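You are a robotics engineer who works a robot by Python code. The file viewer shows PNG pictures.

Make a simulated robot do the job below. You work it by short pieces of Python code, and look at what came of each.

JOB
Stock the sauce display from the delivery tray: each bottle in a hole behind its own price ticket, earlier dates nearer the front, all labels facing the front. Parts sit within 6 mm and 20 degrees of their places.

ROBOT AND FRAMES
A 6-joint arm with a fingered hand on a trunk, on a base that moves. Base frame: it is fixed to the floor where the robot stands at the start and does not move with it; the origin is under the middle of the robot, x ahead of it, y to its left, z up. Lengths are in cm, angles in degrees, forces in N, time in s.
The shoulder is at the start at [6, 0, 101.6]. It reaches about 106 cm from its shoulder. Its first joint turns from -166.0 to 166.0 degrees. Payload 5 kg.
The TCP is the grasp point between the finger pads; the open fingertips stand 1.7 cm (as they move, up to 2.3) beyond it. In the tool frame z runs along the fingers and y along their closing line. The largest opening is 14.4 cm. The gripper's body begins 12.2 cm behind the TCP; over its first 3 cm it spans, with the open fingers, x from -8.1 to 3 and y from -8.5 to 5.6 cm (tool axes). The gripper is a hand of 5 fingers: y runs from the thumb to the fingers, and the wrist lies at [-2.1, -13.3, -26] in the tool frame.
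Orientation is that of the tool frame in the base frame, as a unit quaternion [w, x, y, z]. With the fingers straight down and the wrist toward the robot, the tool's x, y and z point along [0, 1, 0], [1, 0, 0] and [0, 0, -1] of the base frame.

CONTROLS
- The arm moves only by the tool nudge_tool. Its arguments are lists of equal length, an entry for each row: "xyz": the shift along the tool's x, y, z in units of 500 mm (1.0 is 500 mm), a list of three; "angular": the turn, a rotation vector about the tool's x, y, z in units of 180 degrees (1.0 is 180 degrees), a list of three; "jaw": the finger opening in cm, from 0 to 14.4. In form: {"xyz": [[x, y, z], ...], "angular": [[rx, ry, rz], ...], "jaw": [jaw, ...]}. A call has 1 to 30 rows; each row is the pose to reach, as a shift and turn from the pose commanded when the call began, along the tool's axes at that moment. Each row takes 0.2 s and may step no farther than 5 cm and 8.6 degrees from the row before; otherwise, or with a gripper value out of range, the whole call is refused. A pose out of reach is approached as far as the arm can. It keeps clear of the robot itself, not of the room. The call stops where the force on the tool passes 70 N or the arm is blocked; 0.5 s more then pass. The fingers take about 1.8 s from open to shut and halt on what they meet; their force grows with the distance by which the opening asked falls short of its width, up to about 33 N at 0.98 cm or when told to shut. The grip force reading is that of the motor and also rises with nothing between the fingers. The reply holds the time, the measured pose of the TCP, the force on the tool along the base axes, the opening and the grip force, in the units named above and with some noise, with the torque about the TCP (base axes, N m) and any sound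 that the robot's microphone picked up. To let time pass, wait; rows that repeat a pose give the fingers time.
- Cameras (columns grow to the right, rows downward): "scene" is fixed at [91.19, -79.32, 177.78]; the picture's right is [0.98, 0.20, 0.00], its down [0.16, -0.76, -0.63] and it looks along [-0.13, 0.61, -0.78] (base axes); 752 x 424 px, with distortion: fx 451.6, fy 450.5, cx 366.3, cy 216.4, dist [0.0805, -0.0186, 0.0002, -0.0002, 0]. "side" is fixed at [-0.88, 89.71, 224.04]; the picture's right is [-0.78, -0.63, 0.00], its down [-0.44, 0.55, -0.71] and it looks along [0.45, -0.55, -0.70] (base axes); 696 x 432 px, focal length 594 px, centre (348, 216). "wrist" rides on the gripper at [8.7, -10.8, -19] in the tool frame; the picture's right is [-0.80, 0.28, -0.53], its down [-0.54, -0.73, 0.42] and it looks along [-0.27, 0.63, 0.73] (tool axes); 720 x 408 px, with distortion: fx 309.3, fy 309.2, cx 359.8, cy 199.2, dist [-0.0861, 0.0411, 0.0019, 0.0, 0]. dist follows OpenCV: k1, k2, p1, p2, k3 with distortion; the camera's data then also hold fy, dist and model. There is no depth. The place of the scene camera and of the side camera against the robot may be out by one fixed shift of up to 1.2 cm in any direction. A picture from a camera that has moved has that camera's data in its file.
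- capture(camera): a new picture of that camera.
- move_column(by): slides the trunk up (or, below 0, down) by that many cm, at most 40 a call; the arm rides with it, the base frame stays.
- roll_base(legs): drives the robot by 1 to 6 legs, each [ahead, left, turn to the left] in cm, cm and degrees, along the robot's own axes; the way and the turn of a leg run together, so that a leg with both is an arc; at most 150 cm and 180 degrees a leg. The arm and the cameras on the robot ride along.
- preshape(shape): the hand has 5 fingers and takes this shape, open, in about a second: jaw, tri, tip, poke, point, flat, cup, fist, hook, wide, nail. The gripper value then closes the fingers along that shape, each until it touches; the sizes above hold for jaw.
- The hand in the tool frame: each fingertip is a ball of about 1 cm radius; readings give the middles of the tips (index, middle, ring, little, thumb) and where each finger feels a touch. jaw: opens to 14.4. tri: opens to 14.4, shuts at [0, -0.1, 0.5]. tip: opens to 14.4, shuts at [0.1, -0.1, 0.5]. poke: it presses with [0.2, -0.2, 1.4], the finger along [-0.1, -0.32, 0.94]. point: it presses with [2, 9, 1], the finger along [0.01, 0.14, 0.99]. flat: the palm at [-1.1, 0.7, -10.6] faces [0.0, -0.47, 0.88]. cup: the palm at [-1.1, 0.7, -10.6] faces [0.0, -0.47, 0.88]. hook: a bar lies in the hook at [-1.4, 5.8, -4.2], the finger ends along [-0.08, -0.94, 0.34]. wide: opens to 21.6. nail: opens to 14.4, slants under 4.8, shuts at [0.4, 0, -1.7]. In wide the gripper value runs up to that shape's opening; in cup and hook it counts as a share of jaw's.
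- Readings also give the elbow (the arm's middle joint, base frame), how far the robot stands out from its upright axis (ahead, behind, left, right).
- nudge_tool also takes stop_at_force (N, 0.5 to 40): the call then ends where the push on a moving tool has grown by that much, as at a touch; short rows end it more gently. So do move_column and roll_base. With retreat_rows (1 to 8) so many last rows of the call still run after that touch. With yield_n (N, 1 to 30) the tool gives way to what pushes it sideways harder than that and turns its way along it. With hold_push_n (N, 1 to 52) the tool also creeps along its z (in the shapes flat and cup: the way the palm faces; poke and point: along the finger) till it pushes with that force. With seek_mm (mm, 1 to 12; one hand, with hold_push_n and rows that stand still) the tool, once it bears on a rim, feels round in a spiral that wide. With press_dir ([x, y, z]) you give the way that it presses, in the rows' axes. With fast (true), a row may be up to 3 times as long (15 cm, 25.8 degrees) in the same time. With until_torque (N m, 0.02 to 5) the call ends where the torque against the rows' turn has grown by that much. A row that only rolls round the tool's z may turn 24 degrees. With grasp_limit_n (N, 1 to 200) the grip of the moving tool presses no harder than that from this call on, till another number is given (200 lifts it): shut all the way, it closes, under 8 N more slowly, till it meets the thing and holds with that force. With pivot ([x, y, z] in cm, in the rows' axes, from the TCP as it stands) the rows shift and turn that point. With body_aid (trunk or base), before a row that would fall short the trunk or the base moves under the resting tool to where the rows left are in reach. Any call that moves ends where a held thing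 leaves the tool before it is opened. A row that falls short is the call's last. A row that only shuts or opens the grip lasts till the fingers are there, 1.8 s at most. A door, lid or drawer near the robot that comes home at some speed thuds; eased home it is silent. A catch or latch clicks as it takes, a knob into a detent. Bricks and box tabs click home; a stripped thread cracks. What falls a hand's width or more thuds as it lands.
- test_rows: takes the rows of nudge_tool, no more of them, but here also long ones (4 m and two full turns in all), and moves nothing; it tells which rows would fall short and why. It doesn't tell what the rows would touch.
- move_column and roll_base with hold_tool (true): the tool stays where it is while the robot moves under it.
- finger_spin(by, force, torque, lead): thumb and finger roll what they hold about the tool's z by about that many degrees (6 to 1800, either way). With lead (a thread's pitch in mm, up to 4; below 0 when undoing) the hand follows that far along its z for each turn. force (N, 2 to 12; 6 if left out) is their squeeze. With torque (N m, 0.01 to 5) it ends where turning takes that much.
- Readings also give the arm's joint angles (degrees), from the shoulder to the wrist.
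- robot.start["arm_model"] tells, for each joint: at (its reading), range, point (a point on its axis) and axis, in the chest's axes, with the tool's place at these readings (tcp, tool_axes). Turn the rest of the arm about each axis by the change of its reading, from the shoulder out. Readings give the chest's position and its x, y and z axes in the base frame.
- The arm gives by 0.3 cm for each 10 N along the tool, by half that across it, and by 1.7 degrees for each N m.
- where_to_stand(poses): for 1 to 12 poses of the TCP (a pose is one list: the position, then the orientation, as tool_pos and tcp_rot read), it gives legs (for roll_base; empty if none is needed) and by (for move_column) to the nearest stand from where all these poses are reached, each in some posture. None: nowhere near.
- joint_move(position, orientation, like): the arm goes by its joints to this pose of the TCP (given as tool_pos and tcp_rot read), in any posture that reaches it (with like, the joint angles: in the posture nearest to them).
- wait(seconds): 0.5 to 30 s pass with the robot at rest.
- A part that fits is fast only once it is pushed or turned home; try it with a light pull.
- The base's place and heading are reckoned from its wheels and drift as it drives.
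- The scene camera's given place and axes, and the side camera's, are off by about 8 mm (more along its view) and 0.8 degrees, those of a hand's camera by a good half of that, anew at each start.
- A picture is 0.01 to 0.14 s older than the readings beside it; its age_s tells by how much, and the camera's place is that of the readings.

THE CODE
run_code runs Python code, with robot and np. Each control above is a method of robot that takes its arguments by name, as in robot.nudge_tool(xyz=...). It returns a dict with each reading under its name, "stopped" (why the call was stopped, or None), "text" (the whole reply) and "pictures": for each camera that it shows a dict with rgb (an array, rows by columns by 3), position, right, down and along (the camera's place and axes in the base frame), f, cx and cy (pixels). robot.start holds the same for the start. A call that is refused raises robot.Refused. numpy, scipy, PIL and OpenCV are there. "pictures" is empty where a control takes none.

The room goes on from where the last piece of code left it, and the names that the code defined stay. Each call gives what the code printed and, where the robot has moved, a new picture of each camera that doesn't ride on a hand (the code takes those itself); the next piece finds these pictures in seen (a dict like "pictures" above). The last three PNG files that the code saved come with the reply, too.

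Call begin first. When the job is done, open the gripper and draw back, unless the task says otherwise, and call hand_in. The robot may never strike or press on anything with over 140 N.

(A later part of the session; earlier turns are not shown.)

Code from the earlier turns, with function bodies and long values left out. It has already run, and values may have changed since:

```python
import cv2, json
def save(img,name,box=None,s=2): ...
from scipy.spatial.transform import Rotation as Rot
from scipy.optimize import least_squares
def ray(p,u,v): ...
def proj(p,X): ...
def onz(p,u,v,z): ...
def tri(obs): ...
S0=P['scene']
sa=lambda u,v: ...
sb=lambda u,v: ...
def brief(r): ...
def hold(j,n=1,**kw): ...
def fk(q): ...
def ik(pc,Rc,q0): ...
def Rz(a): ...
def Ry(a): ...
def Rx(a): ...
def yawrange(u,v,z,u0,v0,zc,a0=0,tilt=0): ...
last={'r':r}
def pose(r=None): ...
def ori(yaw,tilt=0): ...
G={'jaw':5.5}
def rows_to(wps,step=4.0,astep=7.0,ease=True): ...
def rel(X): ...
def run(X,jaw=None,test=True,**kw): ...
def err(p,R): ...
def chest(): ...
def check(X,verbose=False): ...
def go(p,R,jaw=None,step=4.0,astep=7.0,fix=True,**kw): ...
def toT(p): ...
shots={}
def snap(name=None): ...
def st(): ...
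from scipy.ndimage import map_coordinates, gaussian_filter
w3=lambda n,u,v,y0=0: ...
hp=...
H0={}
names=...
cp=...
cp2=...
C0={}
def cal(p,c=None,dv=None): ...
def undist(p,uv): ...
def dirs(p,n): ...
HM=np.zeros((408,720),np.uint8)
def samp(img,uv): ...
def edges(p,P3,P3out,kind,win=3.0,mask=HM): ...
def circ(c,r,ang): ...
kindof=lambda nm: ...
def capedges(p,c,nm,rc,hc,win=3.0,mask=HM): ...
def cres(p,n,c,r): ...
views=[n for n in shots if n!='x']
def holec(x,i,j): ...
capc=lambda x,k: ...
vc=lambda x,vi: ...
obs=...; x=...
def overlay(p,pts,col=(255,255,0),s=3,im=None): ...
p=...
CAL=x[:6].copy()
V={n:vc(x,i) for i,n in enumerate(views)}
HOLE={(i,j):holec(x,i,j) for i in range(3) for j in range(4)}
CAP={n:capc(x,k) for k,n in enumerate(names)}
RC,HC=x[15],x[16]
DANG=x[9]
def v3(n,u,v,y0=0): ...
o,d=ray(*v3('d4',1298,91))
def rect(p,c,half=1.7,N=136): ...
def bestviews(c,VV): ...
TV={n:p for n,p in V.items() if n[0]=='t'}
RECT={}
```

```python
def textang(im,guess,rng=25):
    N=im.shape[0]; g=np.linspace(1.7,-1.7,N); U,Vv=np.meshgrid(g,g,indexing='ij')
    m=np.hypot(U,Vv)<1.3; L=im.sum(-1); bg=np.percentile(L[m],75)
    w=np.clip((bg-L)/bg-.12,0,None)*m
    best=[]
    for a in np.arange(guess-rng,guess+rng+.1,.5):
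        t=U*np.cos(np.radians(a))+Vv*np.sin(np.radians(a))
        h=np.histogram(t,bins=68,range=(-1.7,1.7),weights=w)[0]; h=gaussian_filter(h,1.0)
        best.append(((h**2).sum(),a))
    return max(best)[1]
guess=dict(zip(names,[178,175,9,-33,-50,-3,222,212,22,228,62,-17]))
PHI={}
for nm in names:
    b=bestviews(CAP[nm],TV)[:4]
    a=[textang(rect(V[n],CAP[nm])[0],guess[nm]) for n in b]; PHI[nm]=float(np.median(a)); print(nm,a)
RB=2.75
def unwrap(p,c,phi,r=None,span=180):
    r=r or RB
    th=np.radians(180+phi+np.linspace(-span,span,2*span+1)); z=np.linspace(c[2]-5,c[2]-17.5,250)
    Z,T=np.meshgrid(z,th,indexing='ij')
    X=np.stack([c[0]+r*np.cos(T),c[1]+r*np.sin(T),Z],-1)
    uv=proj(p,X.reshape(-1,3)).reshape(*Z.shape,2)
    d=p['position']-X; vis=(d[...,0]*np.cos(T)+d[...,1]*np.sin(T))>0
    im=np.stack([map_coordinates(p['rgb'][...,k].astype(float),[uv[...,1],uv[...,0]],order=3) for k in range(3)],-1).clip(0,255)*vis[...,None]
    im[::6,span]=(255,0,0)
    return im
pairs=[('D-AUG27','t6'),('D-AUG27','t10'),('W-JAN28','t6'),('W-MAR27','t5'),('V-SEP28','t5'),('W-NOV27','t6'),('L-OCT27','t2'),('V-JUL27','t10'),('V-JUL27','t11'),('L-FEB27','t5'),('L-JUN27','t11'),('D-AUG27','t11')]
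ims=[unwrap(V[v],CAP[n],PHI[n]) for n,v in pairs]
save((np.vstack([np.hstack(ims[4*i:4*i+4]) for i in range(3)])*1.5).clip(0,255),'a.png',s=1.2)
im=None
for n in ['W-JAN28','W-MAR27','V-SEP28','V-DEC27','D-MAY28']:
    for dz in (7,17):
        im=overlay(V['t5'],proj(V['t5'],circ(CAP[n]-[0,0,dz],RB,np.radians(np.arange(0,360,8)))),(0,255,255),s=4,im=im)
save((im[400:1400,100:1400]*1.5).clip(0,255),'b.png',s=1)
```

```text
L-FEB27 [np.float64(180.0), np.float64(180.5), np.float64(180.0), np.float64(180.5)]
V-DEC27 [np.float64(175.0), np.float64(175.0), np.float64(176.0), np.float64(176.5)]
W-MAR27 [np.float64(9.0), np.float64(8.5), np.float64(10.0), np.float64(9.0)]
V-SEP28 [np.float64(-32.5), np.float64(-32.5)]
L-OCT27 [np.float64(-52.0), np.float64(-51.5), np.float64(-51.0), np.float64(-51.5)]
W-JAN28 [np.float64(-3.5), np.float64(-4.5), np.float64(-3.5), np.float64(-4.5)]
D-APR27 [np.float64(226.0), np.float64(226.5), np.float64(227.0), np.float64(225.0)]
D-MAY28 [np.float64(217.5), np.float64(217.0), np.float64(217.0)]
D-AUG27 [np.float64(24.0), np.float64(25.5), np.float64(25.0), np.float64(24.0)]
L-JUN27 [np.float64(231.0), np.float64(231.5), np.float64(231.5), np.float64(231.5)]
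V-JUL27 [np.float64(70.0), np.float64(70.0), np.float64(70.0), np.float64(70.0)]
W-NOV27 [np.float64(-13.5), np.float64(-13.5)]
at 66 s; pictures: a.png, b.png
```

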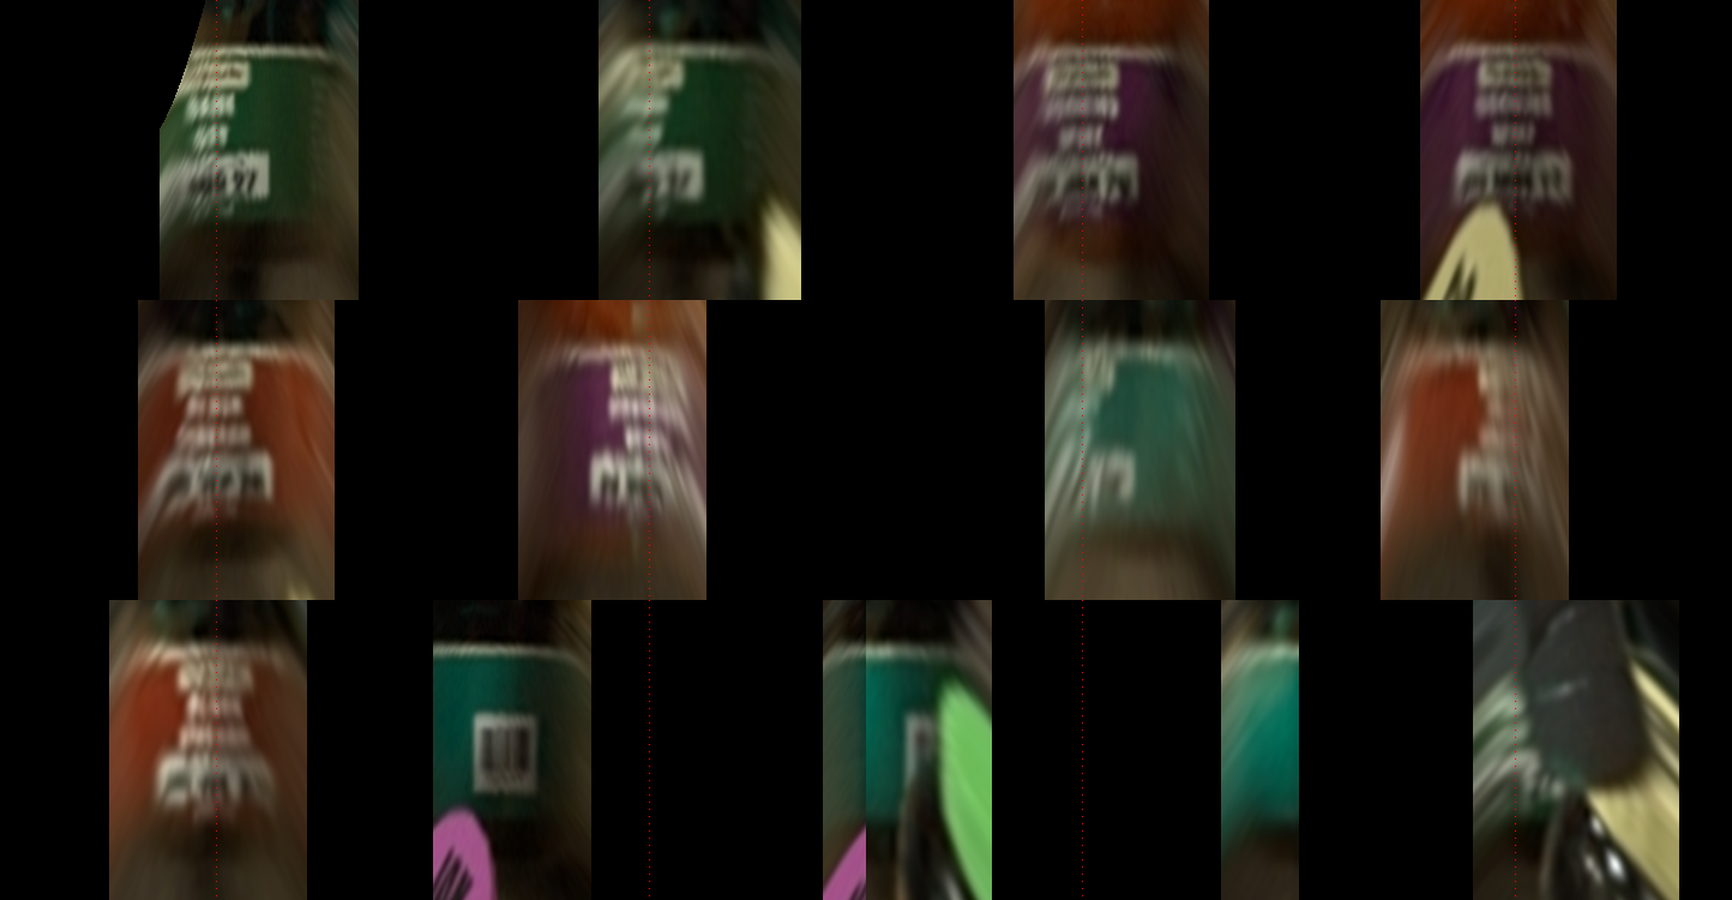

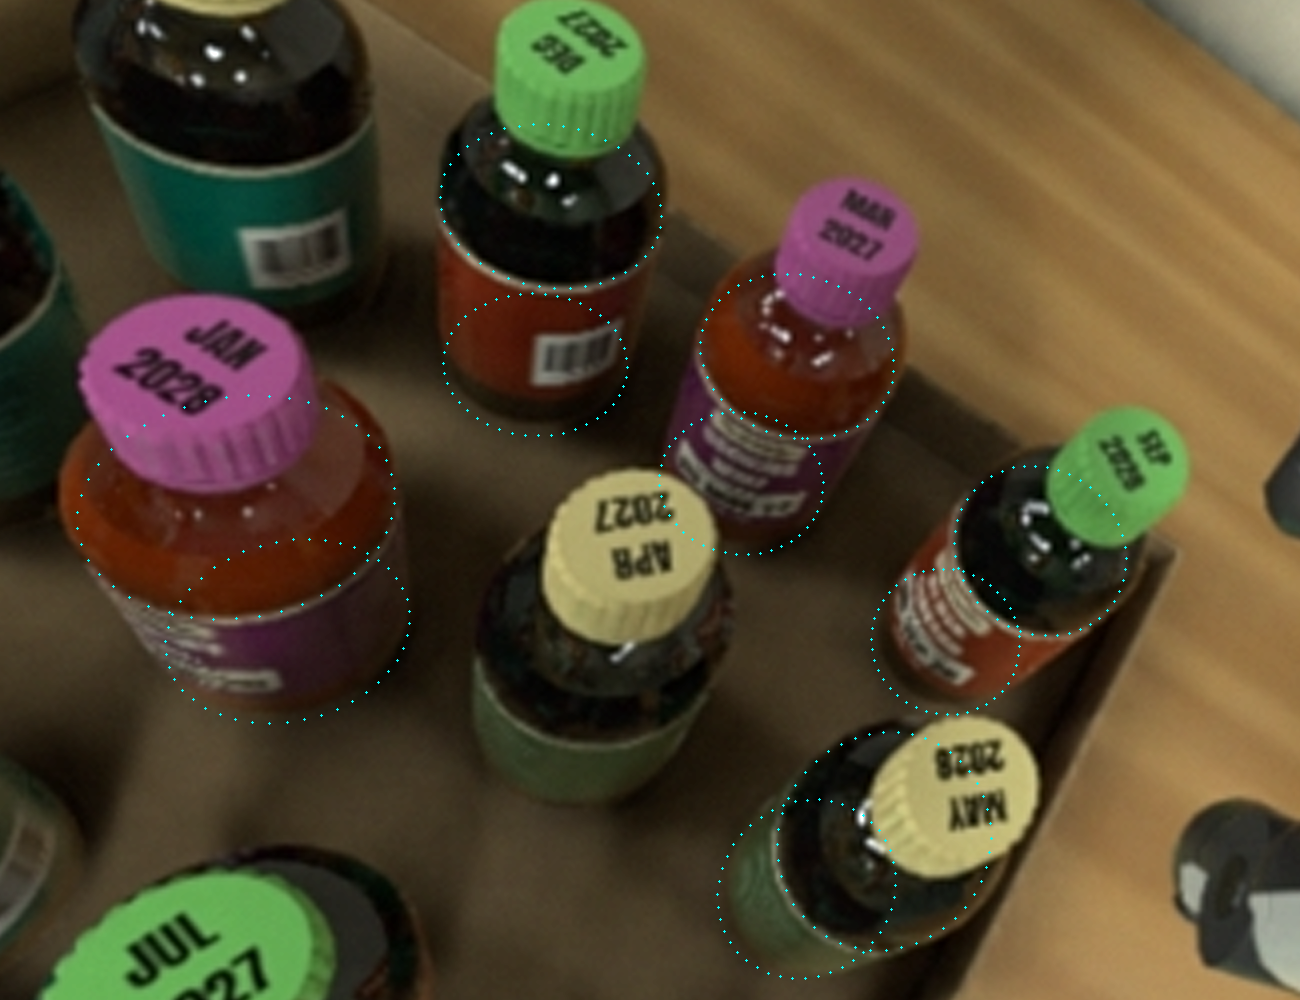

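```python
TARGET={'L-FEB27':(0,0),'L-JUN27':(1,0),'L-OCT27':(2,0),'W-MAR27':(0,1),'W-NOV27':(1,1),'W-JAN28':(2,1),'D-APR27':(0,2),'D-AUG27':(1,2),'D-MAY28':(2,2),'V-JUL27':(0,3),'V-DEC27':(1,3),'V-SEP28':(2,3)}
def look(name=None): 
    p=cal(snap(name)); return p
def fitcap(p,c,nm,mask=HM,wins=(4,2.5)):
    c=np.array(c,float)
    for win in wins:
        e1,e2=capedges(p,c,nm,RC,HC,win,mask)
        if len(e1)+len(e2)<8: return None,0,0
        n1=undist(p,e1) if len(e1) else np.zeros((0,3)); n2=undist(p,e2) if len(e2) else np.zeros((0,3))
        f=lambda x:np.r_[cres(p,n1,np.r_[x,c[2]],RC),cres(p,n2,np.r_[x,c[2]-HC],RC)]
        s=least_squares(f,c[:2],loss='soft_l1',f_scale=.3); c[:2]=s.x
    return c,len(s.fun),round(float(np.median(abs(s.fun))),2)
GOFF=np.array([0,.15,.5])  # cap axis point held, in tool frame
GD=1.3                     # its depth below the cap top
def grasp_pos(c,R): return np.array(c)-[0,0,GD]-R@GOFF
go([64,-40,112],ori(0),jaw=5.0); st()
nm='W-MAR27'; R=ori(0); g=grasp_pos(CAP[nm],R)
go(g+[0,0,12],R); st()
go(g+[0,-3,6],R); st(); p=look(); print(CAP[nm],fitcap(p,CAP[nm],nm))
go(g+[0,0,3.2],R); st(); p2=look(); print(last['r']['fingertips'])
an=np.radians(np.arange(0,360,10))
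im=overlay(p2,proj(p2,circ(CAP[nm],RC,an)),(0,255,255),s=4)
tp,tR=pose()
for f in last['r']['fingertips']:
    c=tp+tR@np.array(f); uv=proj(p2,c)[0]; cv2.circle(im,tuple(((uv+.5)*4).astype(int).tolist()),int(4*309/np.linalg.norm(c-p2['position'])),(255,255,0),1)
save(im[500:1632,800:2100],'a.png',s=1)
```

```text
t 69.3 pos [ 64.05 -40.12 112.02] z [ 0. -0. -1.] yaw -0.0 F [-0.5, 0.1, -0.1] w 4.89 gf 0.0 q [-1.6, -28.1, 0.0, 118.8, -17.5, 60.9, -14.6] None
t 73.4 pos [ 84.07 -16.35 103.58] z [ 0.01  0.   -1.  ] yaw -0.0 F [-0.1, 0.1, -0.5] w 4.89 gf 0.1 q [-27.0, 14.6, 0.0, 88.1, -36.2, 52.6, 24.4] None
t 75.5 pos [ 84.37 -19.3   97.58] z [-0.  0. -1.] yaw 0.1 F [-0.2, -0.7, 0.3] w 4.89 gf 0.0 q [-23.9, 15.0, 0.0, 95.8, -34.4, 42.8, 27.3] None
[ 84.3  -16.19  92.36] (array([ 84.28, -16.17,  92.36]), 16, 0.11)
t 77.3 pos [ 84.13 -16.22  94.85] z [ 0. -0. -1.] yaw -0.4 F [0.4, 0.0, 0.4] w 4.89 gf 0.0 q [-27.3, 18.1, 0.0, 95.8, -39.5, 41.4, 35.9] None
[[1.19, 3.46, 0.6], [-1.16, 3.55, 0.59], [-3.5, -1.01, -7.87], [-5.1, -1.27, -8.78], [-0.07, -3.57, 0.43]]
at 77 s; pictures: scene, side, a.png
```

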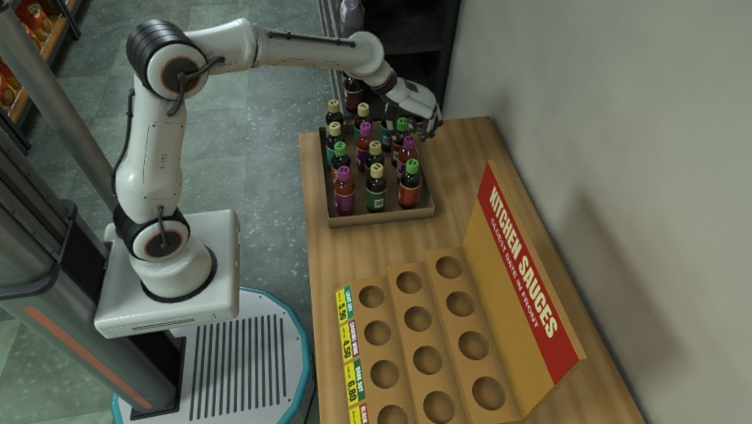

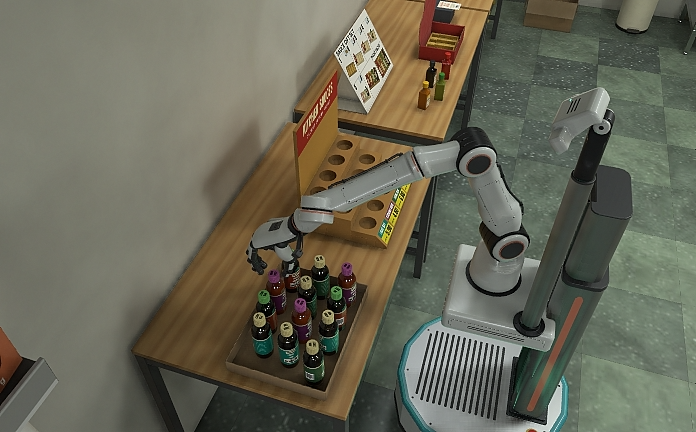

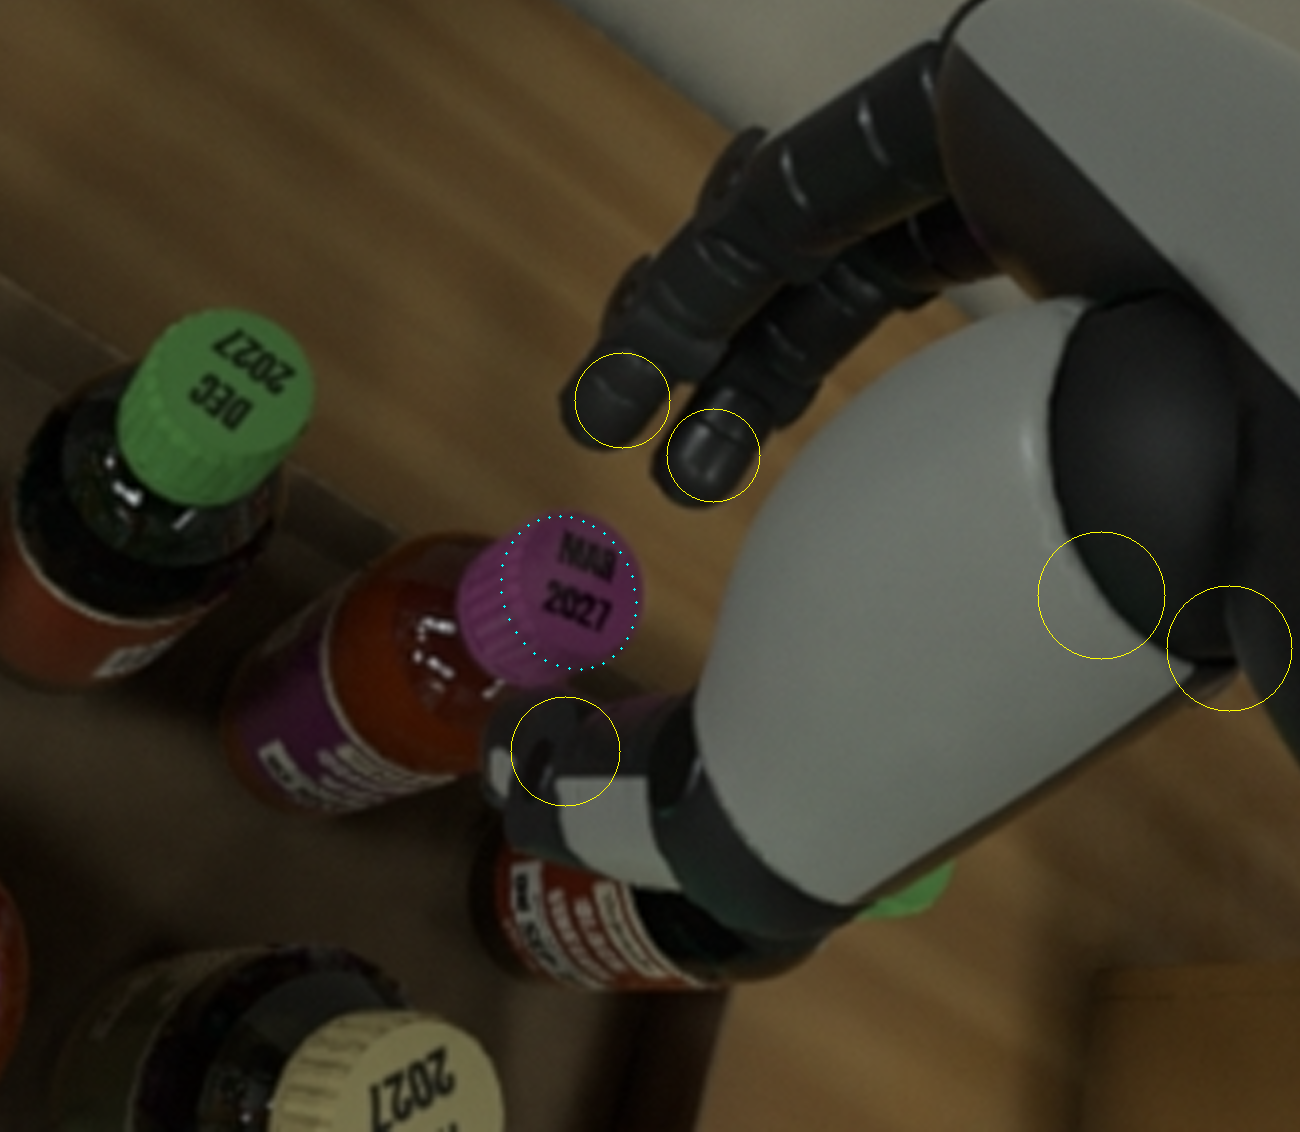

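```python
def crop(p,box=(200,170,460,400),s=3):
    return cv2.resize((p['rgb'][box[1]:box[3],box[0]:box[2]]*1.4).clip(0,255).astype(np.uint8),None,fx=s,fy=s,interpolation=cv2.INTER_CUBIC)
def grip(j,n=1,**kw):
    G['jaw']=j; r=hold(j,n,**kw); last['r']=r; return r
go(g,R,step=1.0,stop_at_force=5); st(); pa=look()
r=grip(0,1,grasp_limit_n=18); r=grip(0,3); print(r['text']); pb=look()
go(g+[0,0,2],R,step=.7); r=robot.wait(seconds=.6); last['r']=r; print(r['text']); pc=look()
save(np.hstack([crop(q,(220,190,430,400)) for q in (pa,pb,pc)]),'a.png',s=1)
```

```text
t 79.3 pos [ 84.24 -16.23  91.57] z [-0.  0. -1.] yaw 0.1 F [-0.8, 0.1, -0.6] w 4.89 gf 0.0 q [-27.0, 20.0, 0.0, 97.9, -40.0, 36.8, 39.2] None
t: 81.7
tool_pos: [84.53, 14.75, 91.59]
tcp_rot: [-0.001, 0.567, 0.824, 0.001]
wrist_force: [0.2, 0.4, -0.2]
mean force: [0.53, 0.14, 0.04]
ft_torque: [0.0, -0.02, -0.01]
grip_width: 2.05
gripper_force: 14.9
shape: tri
fingertips: [[1.27, 1.79, 0.6], [-1.23, 1.96, 0.57], [-3.5, -0.79, -9.2], [-5.18, -0.84, -9.99], [0.01, -2.37, 0.37]]
touch: [[0.77, 1.39, 0.53], [-0.92, 1.22, 0.58], -, -, [-0.02, -1.6, 0.41]]
joint angles: [-27.0, 20.0, 0.0, 98.0, -40.1, 36.8, 39.4]
elbow: [47.13, -20.2, 133.49]
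joints allow a turn about the tool's z of: [100.0, -10.0]
trunk travel left (down, up): [-42.5, 16.5]
robot x, y, heading: [30.85, -33.75, 20.5]
stands out: [75.1, 31.9, 37.2, 31.9]
chest position: [30.9, -33.87, 101.51]
chest axes: [[0.9361, 0.3518, -0.0011], [-0.3518, 0.9361, -0.0011], [0.0007, 0.0015, 1.0]]
t: 84.5
tool_pos: [84.39, 14.66, 93.55]
tcp_rot: [0.001, 0.57, 0.822, -0.002]
wrist_force: [-0.2, -0.7, -2.8]
mean force: [-0.13, -0.09, -3.31]
ft_torque: [-0.01, -0.02, -0.01]
grip_width: 2.08
gripper_force: 17.8
shape: tri
fingertips: [[1.18, 1.82, 0.61], [-1.23, 1.96, 0.57], [-3.52, -0.62, -9.35], [-5.18, -0.84, -9.99], [0.01, -2.37, 0.37]]
touch: [[0.77, 1.35, 0.7], [-0.88, 1.3, 0.58], -, -, [0.0, -1.62, 0.3]]
joint angles: [-27.2, 18.7, 0.0, 96.6, -39.6, 40.1, 36.7]
elbow: [46.21, -20.74, 133.7]
trunk travel left (down, up): [-42.5, 16.5]
robot x, y, heading: [30.85, -33.75, 20.5]
stands out: [74.9, 31.9, 37.4, 31.9]
chest position: [30.91, -33.86, 101.5]
chest axes: [[0.9361, 0.3518, -0.0013], [-0.3518, 0.9361, -0.0012], [0.0008, 0.0015, 1.0]]
at 84 s; pictures: scene, side, a.png
```

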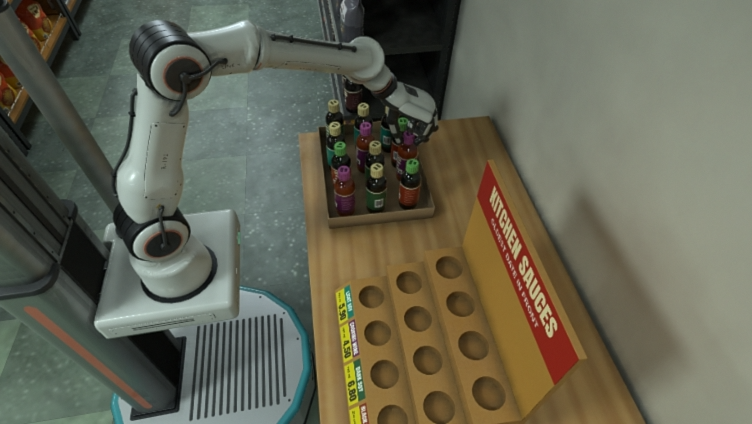

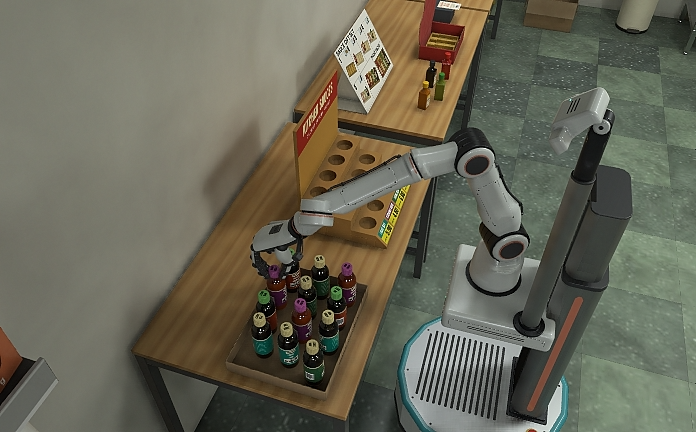

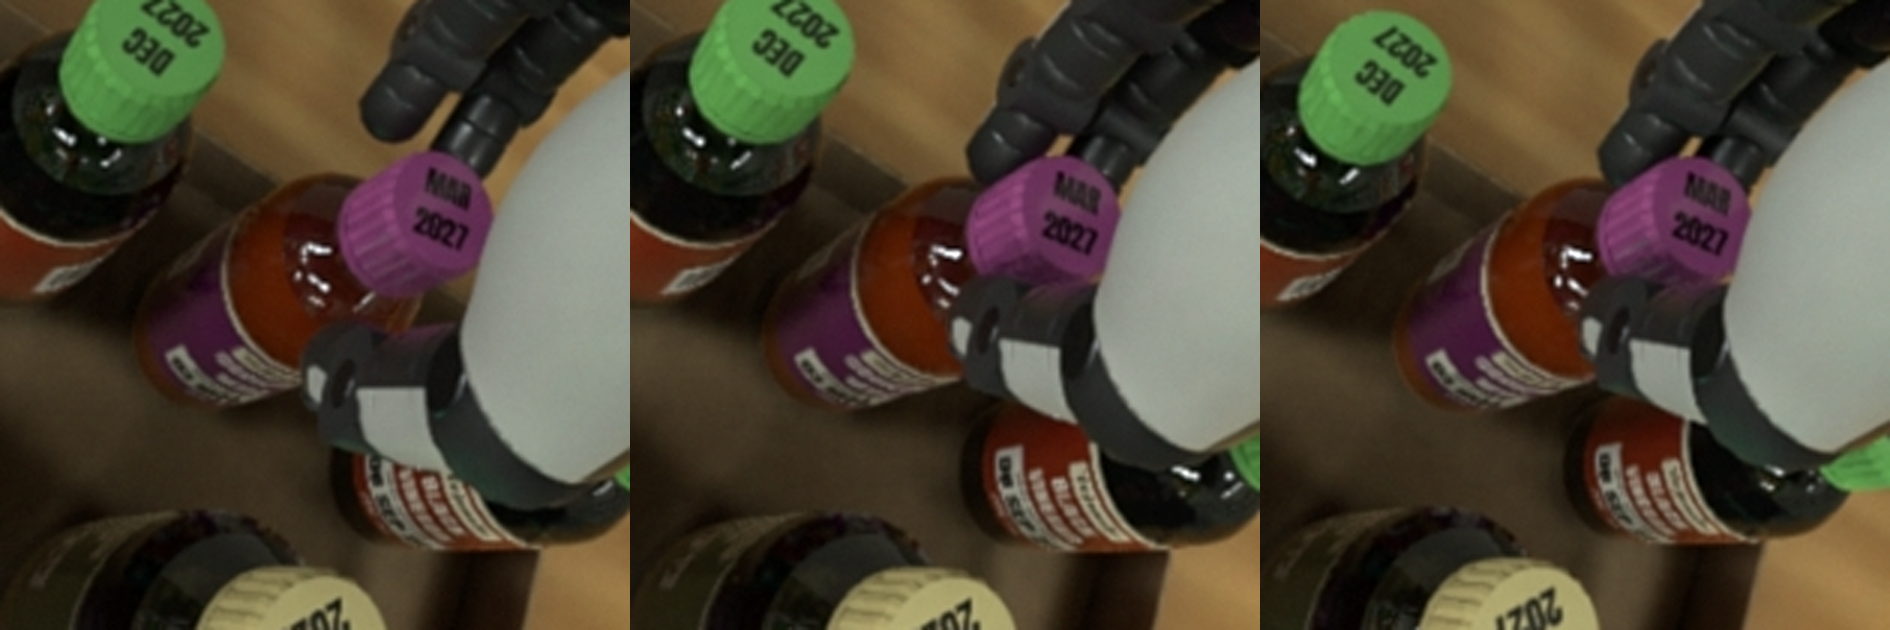

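```python
HMC=np.zeros((408,720),np.uint8)
cv2.fillPoly(HMC,[np.array([(329,240),(340,195),(385,148),(432,125),(445,112),(480,112),(720,215),(720,408),(460,408),(445,360),(395,368),(355,355),(320,345),(316,315),(323,298),(327,282),(340,278),(372,281),(378,256),(372,243),(352,246),(336,256)])],1)
def inhand(pa,c,pc,show=None):
    """pa: picture with the bottle upright, cap top at c; pc: picture while held. Gives its pose in the tool frame."""
    a0=np.arctan2(*(pa['position'][:2]-c[:2])[::-1])
    th,zz=np.meshgrid(a0+np.radians(np.linspace(-68,68,46)),np.linspace(6.3,15.2,60))
    L=np.c_[RB*np.cos(th).ravel(),RB*np.sin(th).ravel(),-zz.ravel()]
    gx,gy=np.meshgrid(np.linspace(-1.3,1.3,24),np.linspace(-1.3,1.3,24)); m=np.hypot(gx,gy)<1.35
    Tp=np.c_[gx[m],gy[m],0*gx[m]]
    M=np.vstack([L,Tp]); iscap=np.arange(len(M))>=len(L)
    Rrel=pc['tR']@pa['tR'].T; piv=np.array([0,0,-GD])
    def pts(x,M):
        X=(M-piv)@Rot.from_rotvec(np.radians(x[3:])).as_matrix().T+piv+x[:3]+c
        return (X-pa['tp'])@Rrel.T+pc['tp']
    ua=proj(pa,M+c); uc=proj(pc,pts(np.zeros(6),M))
    ok=np.ones(len(M),bool)
    for u in (ua,uc):
        ai=np.clip(u.round().astype(int),0,[719,407]); ok&=HMC[ai[:,1],ai[:,0]]==0
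    M=M[ok];ua=ua[ok];iscap=iscap[ok]; x=np.zeros(6)
    for sg in (2.0,1.0,.6):
        A=gaussian_filter(pa['rgb'].astype(float),(sg,sg,0));B=gaussian_filter(pc['rgb'].astype(float),(sg,sg,0))
        Ia=samp(A,ua)
        def f(x):
            Ib=samp(B,proj(pc,pts(x,M))); out=[]
            for k in (iscap,~iscap):
                if k.sum()<10: continue
                out.append((Ib[k]*(Ia[k].mean()/Ib[k].mean())-Ia[k]).ravel()/8)
            return np.r_[np.concatenate(out),3*x/[.15,.15,.05,4,4,8]]
        s=least_squares(f,x,loss='soft_l1',diff_step=None,x_scale=[.1,.1,.1,1,1,1],jac=lambda x:np.stack([(f(x+d)-f(x-d))/(2*d.sum()) for d in np.diag([.02,.02,.02,.1,.1,.2])],1),max_nfev=25); x=s.x
    top,bot=pts(x,np.array([[0,0,0],[0,0,-16.5]]))
    tl=lambda X:pc['tR'].T@(X-pc['tp'])
    Rb=pc['tR'].T@Rrel@Rot.from_rotvec(np.radians(x[3:])).as_matrix()
    return dict(top=tl(top),bot=tl(bot),Rb=Rb,x=x,res=round(float(np.mean(abs(s.fun))*8),1),n=(int((~iscap).sum()),int(iscap.sum())))
print(inhand(pa,CAP[nm],pb)); h=inhand(pa,CAP[nm],pc); print(h)
go([84.2,-16.3,111.5],R,step=2.5); st(); pd=look(); h=inhand(pa,CAP[nm],pd); print(h)
def drawb(p,h,s=4,box=(220,190,430,400)):
    im=cv2.resize((p['rgb']*1.4).clip(0,255).astype(np.uint8),None,fx=s,fy=s,interpolation=cv2.INTER_CUBIC)
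    an=np.radians(np.arange(0,360,10))
    for r_,d in ((RC,0),(RC,HC),(RB,7),(RB,14.3),(RB,16.5)):
        X=(circ([0,0,-d],r_,an)@h['Rb'].T+h['top'])@p['tR'].T+p['tp']
        overlay(p,proj(p,X),(0,255,255),s,im)
    return im[box[1]*s:box[3]*s,box[0]*s:box[2]*s]
save(drawb(pd,h),'a.png',s=1)
```

```text
{'top': array([ 0.05, -0.03, -0.76]), 'bot': array([ 0.01,  0.03, 15.74]), 'Rb': array([[ 0.,  1.,  0.],
       [ 1., -0., -0.],
       [-0.,  0., -1.]]), 'x': array([-0.1 ,  0.  , -0.03,  0.05, -0.07,  0.3 ]), 'res': 1.6, 'n': (2644, 356)}
{'top': array([-0.15, -0.07, -0.84]), 'bot': array([-0.29, -0.07, 15.66]), 'Rb': array([[-0.  ,  1.  ,  0.01],
       [ 1.  ,  0.  , -0.  ],
       [-0.  ,  0.01, -1.  ]]), 'x': array([-0.14, -0.21,  0.05, -0.3 ,  0.11,  0.04]), 'res': 3.2, 'n': (2644, 350)}
t 87.6 pos [ 84.1  -16.34 111.47] z [ 0.01 -0.   -1.  ] yaw -0.0 F [0.2, 0.3, -2.7] w 2.01 gf 17.7 q [-27.2, 14.3, 0.0, 77.5, -37.2, 65.2, 15.5] None
{'top': array([ 0.01,  0.06, -0.5 ]), 'bot': array([-0.36, -0.24, 15.99]), 'Rb': array([[-0.06,  1.  ,  0.02],
       [ 1.  ,  0.06,  0.02],
       [ 0.02,  0.02, -1.  ]]), 'x': array([-0.03, -0.06, -0.29, -1.12,  1.16, -3.28]), 'res': 6.9, 'n': (2639, 351)}
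at 88 s; pictures: scene, side, a.png
```

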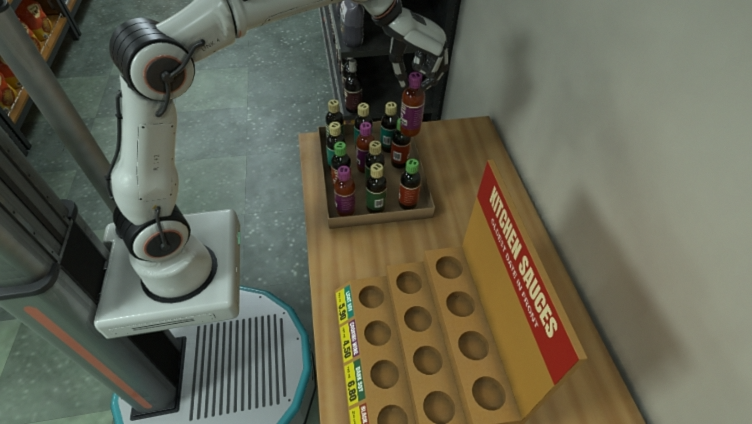

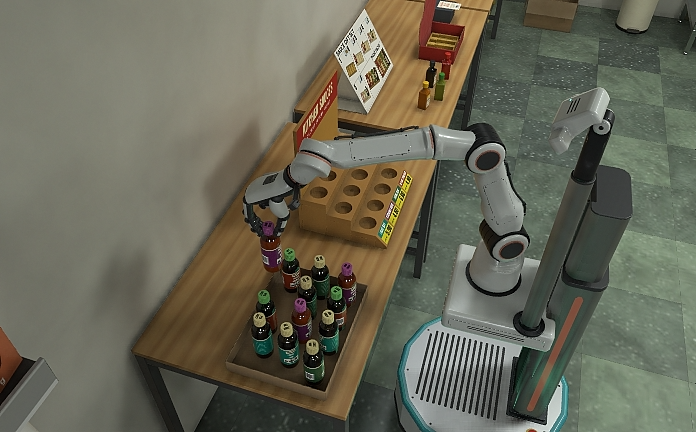

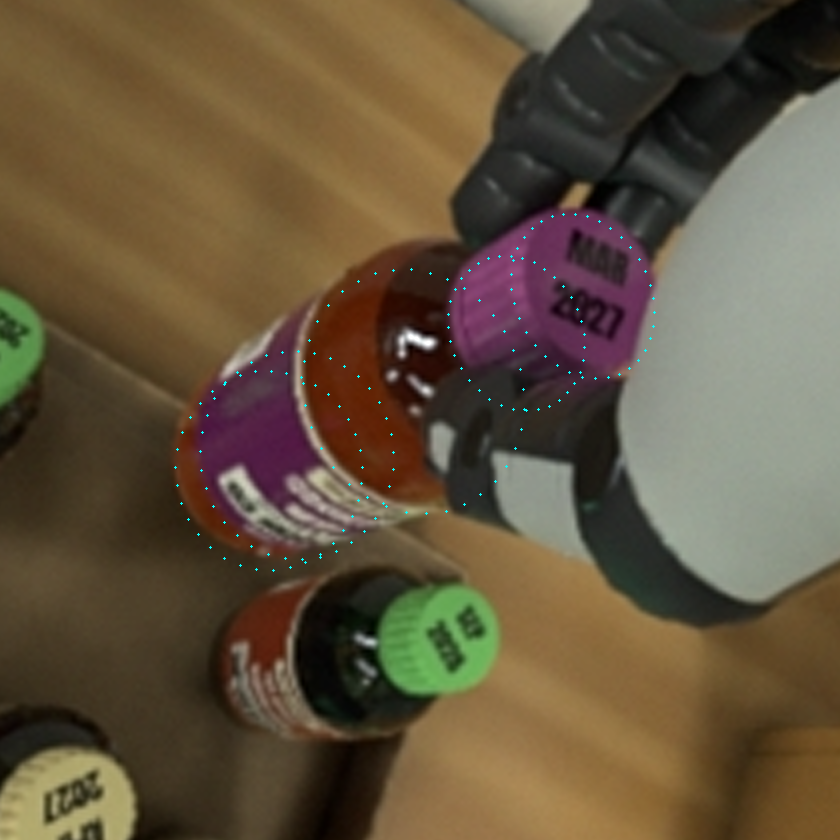

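```python
def hp_(img,sg):
    L=np.log(img.astype(float)+15)
    return (gaussian_filter(L,(sg,sg,0))-gaussian_filter(L,(2*sg+1,2*sg+1,0)))
def inhand(pa,c,pc):
    a0=np.arctan2(*(pa['position'][:2]-c[:2])[::-1])
    th,zz=np.meshgrid(a0+np.radians(np.linspace(-58,58,40)),np.linspace(6.0,14.6,60))
    L=np.c_[RB*np.cos(th).ravel(),RB*np.sin(th).ravel(),-zz.ravel()]
    gx,gy=np.meshgrid(np.linspace(-1.3,1.3,26),np.linspace(-1.3,1.3,26)); m=np.hypot(gx,gy)<1.25
    Tp=np.c_[gx[m],gy[m],0*gx[m]]
    M=np.vstack([L,Tp]); iscap=np.arange(len(M))>=len(L)
    Rrel=pc['tR']@pa['tR'].T; piv=np.array([0,0,-GD])
    def pts(x,M):
        X=(M-piv)@Rot.from_rotvec(np.radians(x[3:])).as_matrix().T+piv+x[:3]+c
        return (X-pa['tp'])@Rrel.T+pc['tp']
    ua=proj(pa,M+c); uc=proj(pc,pts(np.zeros(6),M))
    ok=np.ones(len(M),bool)
    for u in (ua,uc):
        ai=np.clip(u.round().astype(int),0,[719,407]); ok&=HMC[ai[:,1],ai[:,0]]==0
    M=M[ok];ua=ua[ok];iscap=iscap[ok]; x=np.zeros(6)
    for sg in (1.8,1.0,.6):
        A=hp_(pa['rgb'],sg);B=hp_(pc['rgb'],sg); Ia=samp(A,ua)
        def f(x):
            Ib=samp(B,proj(pc,pts(x,M))); out=[]
            for k in (iscap,~iscap):
                if k.sum()<10: continue
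                out.append((Ib[k]*(Ia[k].std()/Ib[k].std())-Ia[k]).ravel()/.04)
            return np.r_[np.concatenate(out),3*x/[.15,.15,.03,4,4,8]]
        s=least_squares(f,x,loss='soft_l1',x_scale=[.1,.1,.1,1,1,1],jac=lambda x:np.stack([(f(x+d)-f(x-d))/(2*d.sum()) for d in np.diag([.02,.02,.02,.1,.1,.2])],1),max_nfev=25); x=s.x
    top,bot=pts(x,np.array([[0,0,0],[0,0,-16.5]]))
    tl=lambda X:pc['tR'].T@(X-pc['tp'])
    Rb=pc['tR'].T@Rrel@Rot.from_rotvec(np.radians(x[3:])).as_matrix()
    return dict(top=tl(top),bot=tl(bot),Rb=Rb,x=x,res=round(float(np.mean(abs(s.fun))),2),n=(int((~iscap).sum()),int(iscap.sum())))
def ph(h): print('  top',h['top'],'bot',h['bot'],'x',h['x'],'res',h['res'],h['n'])
for q in (pb,pc,pd): h=inhand(pa,CAP[nm],q); ph(h)
# scene camera calibration on the hole rims and cap centres
SC=toT(S0); NOM=np.zeros((424,752),np.uint8)
def edges2(p,P3,P3out,win,fn,thr):
    a=proj(p,P3);b=proj(p,P3out);n=b-a;n/=np.linalg.norm(n,axis=1)[:,None]
    s=np.arange(-win-1,win+1.01,.25); I=samp(p['rgb'].astype(float),a[:,None]+n[:,None]*s[None,:,None])
    g=fn(I); sg=s[3:-3]; k=g.argmax(1); ok=(k>0)&(k<len(sg)-1)&(g.max(1)>thr)&(a[:,1]<p['rgb'].shape[0]-5)&(a[:,1]>4)
    k=np.clip(k,1,len(sg)-2);i=np.arange(len(k)); d=(g[i,k-1]-g[i,k+1])/(2*(g[i,k-1]-2*g[i,k]+g[i,k+1])-1e-9)
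    return a+n*(sg[k]+.25*np.clip(d,-1,1))[:,None],ok
capuv={'W-NOV27':(256,358),'D-MAY28':(387,348),'V-SEP28':(530,331),'V-JUL27':(240,261),'D-APR27':(379,257),'W-MAR27':(517,236),'L-JUN27':(220,182),'W-JAN28':(342,183),'V-DEC27':(491,163),'D-AUG27':(214,92),'L-OCT27':(333,104),'L-FEB27':(444,100)}
holeuv={(0,0):(365,867),(1,0):(516,809),(2,0):(676,749),(0,1):(391,1012),(1,1):(552,955),(2,1):(722,895),(0,2):(418,1177),(1,2):(590,1121),(2,2):(773,1062),(1,3):(636,1308),(2,3):(835,1252)}
X3=np.array([CAP[k] for k in capuv]+[HOLE[k] for k in holeuv]); U2=np.array([((a+.5)/4-.5+280,(b+.5)/4-.5+80) for a,b in list(capuv.values())+list(holeuv.values())])
s=least_squares(lambda c:(proj(cal(SC,c),X3)-U2).ravel(),np.zeros(6)); SCAL=s.x; print(SCAL,np.abs(s.fun).mean())
def scene():
    return cal(toT(robot.capture(camera='scene')['pictures']['scene']),SCAL)
def draws(h,ps=None,s=6):
    ps=ps or scene(); tp,tR=pose()
    im=cv2.resize((ps['rgb']*1.3).clip(0,255).astype(np.uint8),None,fx=s,fy=s,interpolation=cv2.INTER_CUBIC)
    an=np.radians(np.arange(0,360,15))
    for r_,d in ((RC,0),(RB,7),(RB,16.5)):
        X=(circ([0,0,-d],r_,an)@h['Rb'].T+h['top'])@tR.T+tp
        overlay(ps,proj(ps,X),(0,255,255),s,im)
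    c=proj(ps,tp+tR@(h['top']+h['bot'])/2)[0].round().astype(int); c=np.clip(c,[60,70],[752-60,424-70])
    return im[(c[1]-70)*s:(c[1]+70)*s,(c[0]-60)*s:(c[0]+60)*s]
save(np.hstack([drawb(pd,h),draws(h)]),'a.png',s=1)
```

```text
top [ 0.05 -0.04 -0.77] bot [-0.01  0.02 15.73] x [-0.1   0.   -0.02 -0.   -0.07  0.07] res 0.5 (2326, 376)
  top [-0.16 -0.08 -0.84] bot [-0.3  -0.07 15.66] x [-0.14 -0.22  0.05 -0.28  0.12 -0.2 ] res 0.62 (2327, 377)
  top [ 0.05 -0.09 -0.79] bot [-0.07 -0.21 15.71] x [-0.16  0.    0.   -0.24  0.54 -1.12] res 0.87 (2325, 369)
[-0.35  1.91  1.05  0.05  0.47  0.44] 0.17320392524511813
at 88 s; pictures: a.png
```

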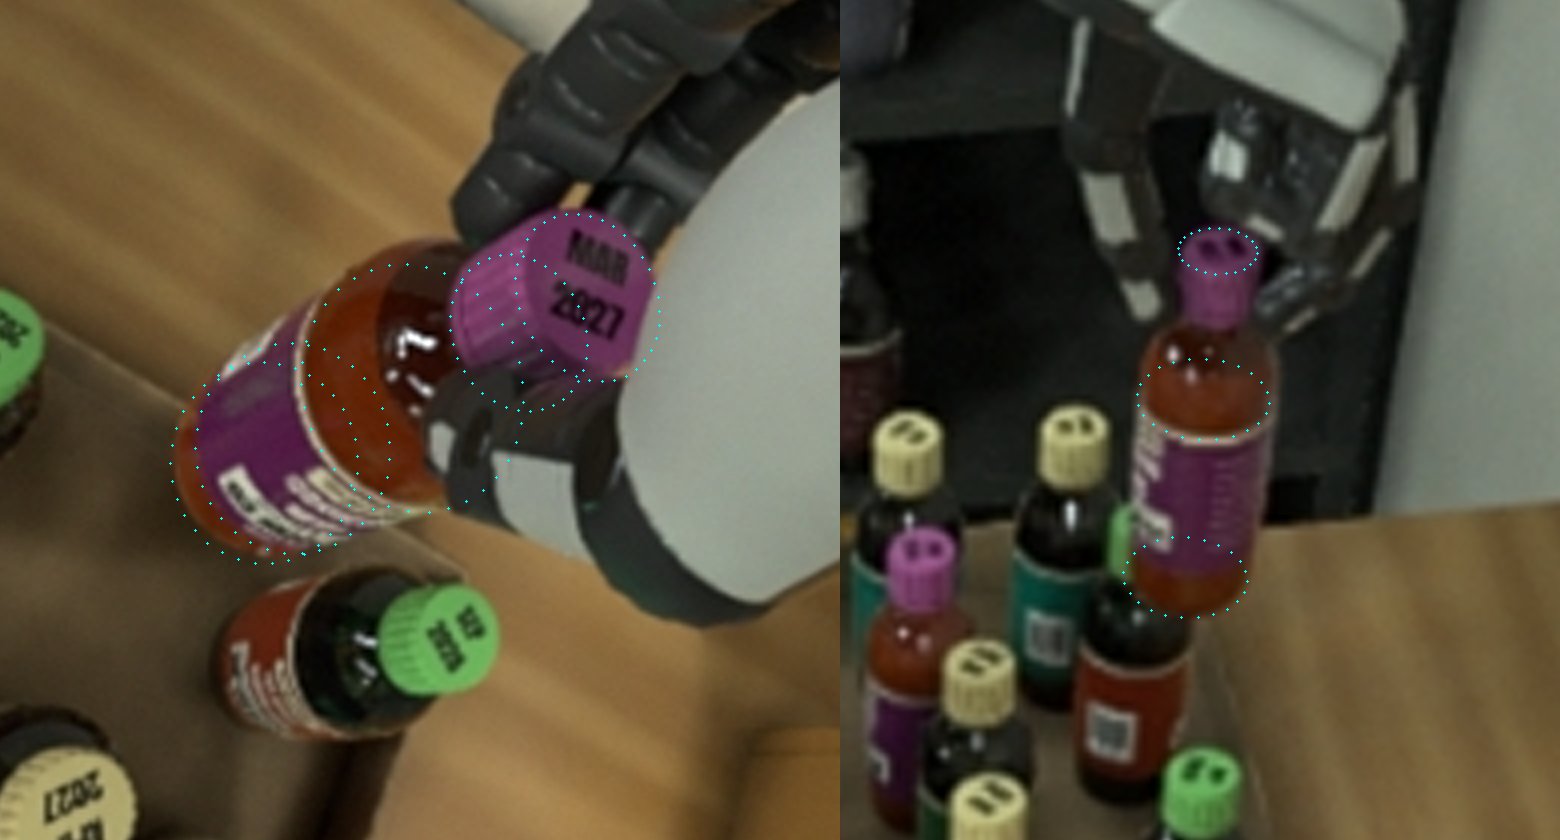

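```python
raw=[shots[n] for n in views]
cp_=np.array([p['tR'].T@(p['position']-p['tp']) for p in raw]); cR_=Rot.from_matrix([p['tR'].T@np.stack([p['right'],p['down'],p['along']],1) for p in raw])
CP=cp_.mean(0); CR=cR_.mean(); print(CP,cp_.std(0),np.degrees((CR.inv()*cR_).as_rotvec().std(0))); CR=CR.as_matrix()
def look(name=None):
    p=snap(name); Rc=Rot.from_matrix(np.stack([p['right'],p['down'],p['along']],1)).as_matrix()
    p['tR']=Rc@CR.T; p['tp']=p['position']-p['tR']@CP
    return cal(p)
def retool(p):
    p=dict(p); Rc=np.stack([p['right'],p['down'],p['along']],1)@Rot.from_rotvec(np.radians(CAL[3:])).as_matrix().T
    pos=p['position']-Rc@CAL[:3]; p['tR']=Rot.from_matrix(Rc).as_matrix()@CR.T; p['tp']=pos-p['tR']@CP; return p
pa=retool(pa)
for q in (pb,pc,pd): h=inhand(pa,CAP[nm],retool(q)); ph(h)
FILLED={}
def bottlemask(p,top,axis=np.array([0,0,1.]),m=None,grow=.35):
    m=np.zeros((408,720),np.uint8) if m is None else m
    an=np.radians(np.arange(0,360,20))
    for r_,d0,d1 in ((RC,0,4),(RB,3.5,16.6)):
        X=np.vstack([circ(top-axis*d0,r_+grow,an),circ(top-axis*d1,r_+grow,an)]); w=X-p['position']
        if (w@p['along']).min()<3 or np.abs((w@p['right'])/(w@p['along'])).max()>2.2: continue
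        cv2.fillConvexPoly(m,cv2.convexHull(proj(p,X).round().astype(np.int32)),1)
    return m
def fitholes(p,h=None,near=None):
    m=HMC.copy()
    if h is not None: bottlemask(p,p['tp']+p['tR']@h['top'],p['tR']@h['Rb'][:,2],m)
    for k,top in FILLED.items(): bottlemask(p,top,m=m)
    an=np.radians(np.arange(0,360,8)); d=np.zeros(2)
    for win in (3,2):
        ob=[]
        for k,c in HOLE.items():
            if k in FILLED: continue
            if near is not None and np.linalg.norm(c[:2]-HOLE[near][:2])>20: continue
            c=c+np.r_[d,0]; w=c-p['position']
            if w@p['along']<5 or abs(w@p['right'])/(w@p['along'])>1.3 or abs(w@p['down'])/(w@p['along'])>.8: continue
            e,ok=edges(p,circ(c,3.01,an),circ(c,3.11,an),'hole',win,m)
            if ok.sum()>4: ob.append((k,undist(p,e[ok])))
        if sum(len(n) for k,n in ob)<12: return np.zeros(2),0,0
        s=least_squares(lambda d:np.r_[np.concatenate([cres(p,n,HOLE[k]+np.r_[d,0],3.01) for k,n in ob]),d/.2],d,loss='soft_l1',f_scale=.3); d=s.x
    return d,len(s.fun),round(float(np.median(abs(s.fun))),2)
def placepose(h,phi0,hole,dz,d=np.zeros(2)):
    """tool pose that stands the held bottle upright, label to the front, its foot dz over the rim"""
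    Rb=Rz(DANG-phi0); R=Rb@h['Rb'].T
    return HOLE[hole]+np.r_[d,dz]-R@h['bot'],R
hole=TARGET[nm]
pp,Rp=placepose(h,PHI[nm],hole,1.5); print(pp,Rp)
go([pp[0],-45,111.5],Rp,step=3); go([pp[0],pp[1],104],Rp,step=3); st()
p=look(); print(fitholes(p,h,hole))
go(pp,Rp,step=2); st(); p=look(); h=inhand(pa,CAP[nm],p); ph(h); fh=fitholes(p,h,hole); print(fh)
print('foot - hole',p['tp']+p['tR']@h['bot']-HOLE[hole]-np.r_[fh[0],0])
save(np.hstack([drawb(p,h),draws(h)]),'a.png',s=1)
```

```text
[  8.83 -10.86 -18.86] [0.1  0.08 0.07] [0.1  0.1  0.08]
  top [-0.08 -0.13 -0.78] bot [-0.18 -0.06 15.72] x [-0.1  -0.01 -0.02 -0.05 -0.15  0.07] res 0.5 (2327, 378)
  top [-0.1  -0.14 -0.79] bot [-0.26 -0.12 15.71] x [-0.12 -0.03 -0.01 -0.28  0.01 -0.26] res 0.62 (2327, 378)
  top [-0.12 -0.11 -0.75] bot [-0.23 -0.2  15.74] x [-0.09 -0.05 -0.05 -0.11  0.41 -1.3 ] res 0.87 (2327, 378)
[ 66.62 -64.89  97.5 ] [[ 0.16  0.99  0.01]
 [ 0.99 -0.16  0.01]
 [ 0.01  0.01 -1.  ]]
STOPPED stopped in row 15: the held thing left the tool; the commanded pose is now the measured one
t 94.9 pos [ 66.72 -65.   103.95] z [ 0.01  0.01 -1.  ] yaw -9.0 F [0.4, 0.1, 0.0] w 0.0 gf 17.4 q [36.3, -11.1, 0.0, 116.5, 11.3, 50.6, -53.8] None
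(array([0.03, 0.09]), 269, 0.19)
t 97.0 pos [ 66.85 -64.78  97.5 ] z [ 0.  0. -1.] yaw -9.0 F [-0.2, 0.3, 0.2] w 0.0 gf 18.1 q [35.7, -8.5, 0.0, 123.4, 18.5, 40.1, -56.7] None
  top [-0.94  0.94  0.38] bot [-0.33  0.9  16.87] x [ 0.96 -0.81 -1.19  2.42  0.04  9.24] res 2.59 (2327, 378)
(array([-0.06, -0.01]), 239, 0.12)
foot - hole [ 1.16 -0.24  0.36]
at 97 s; pictures: scene, side, a.png
```

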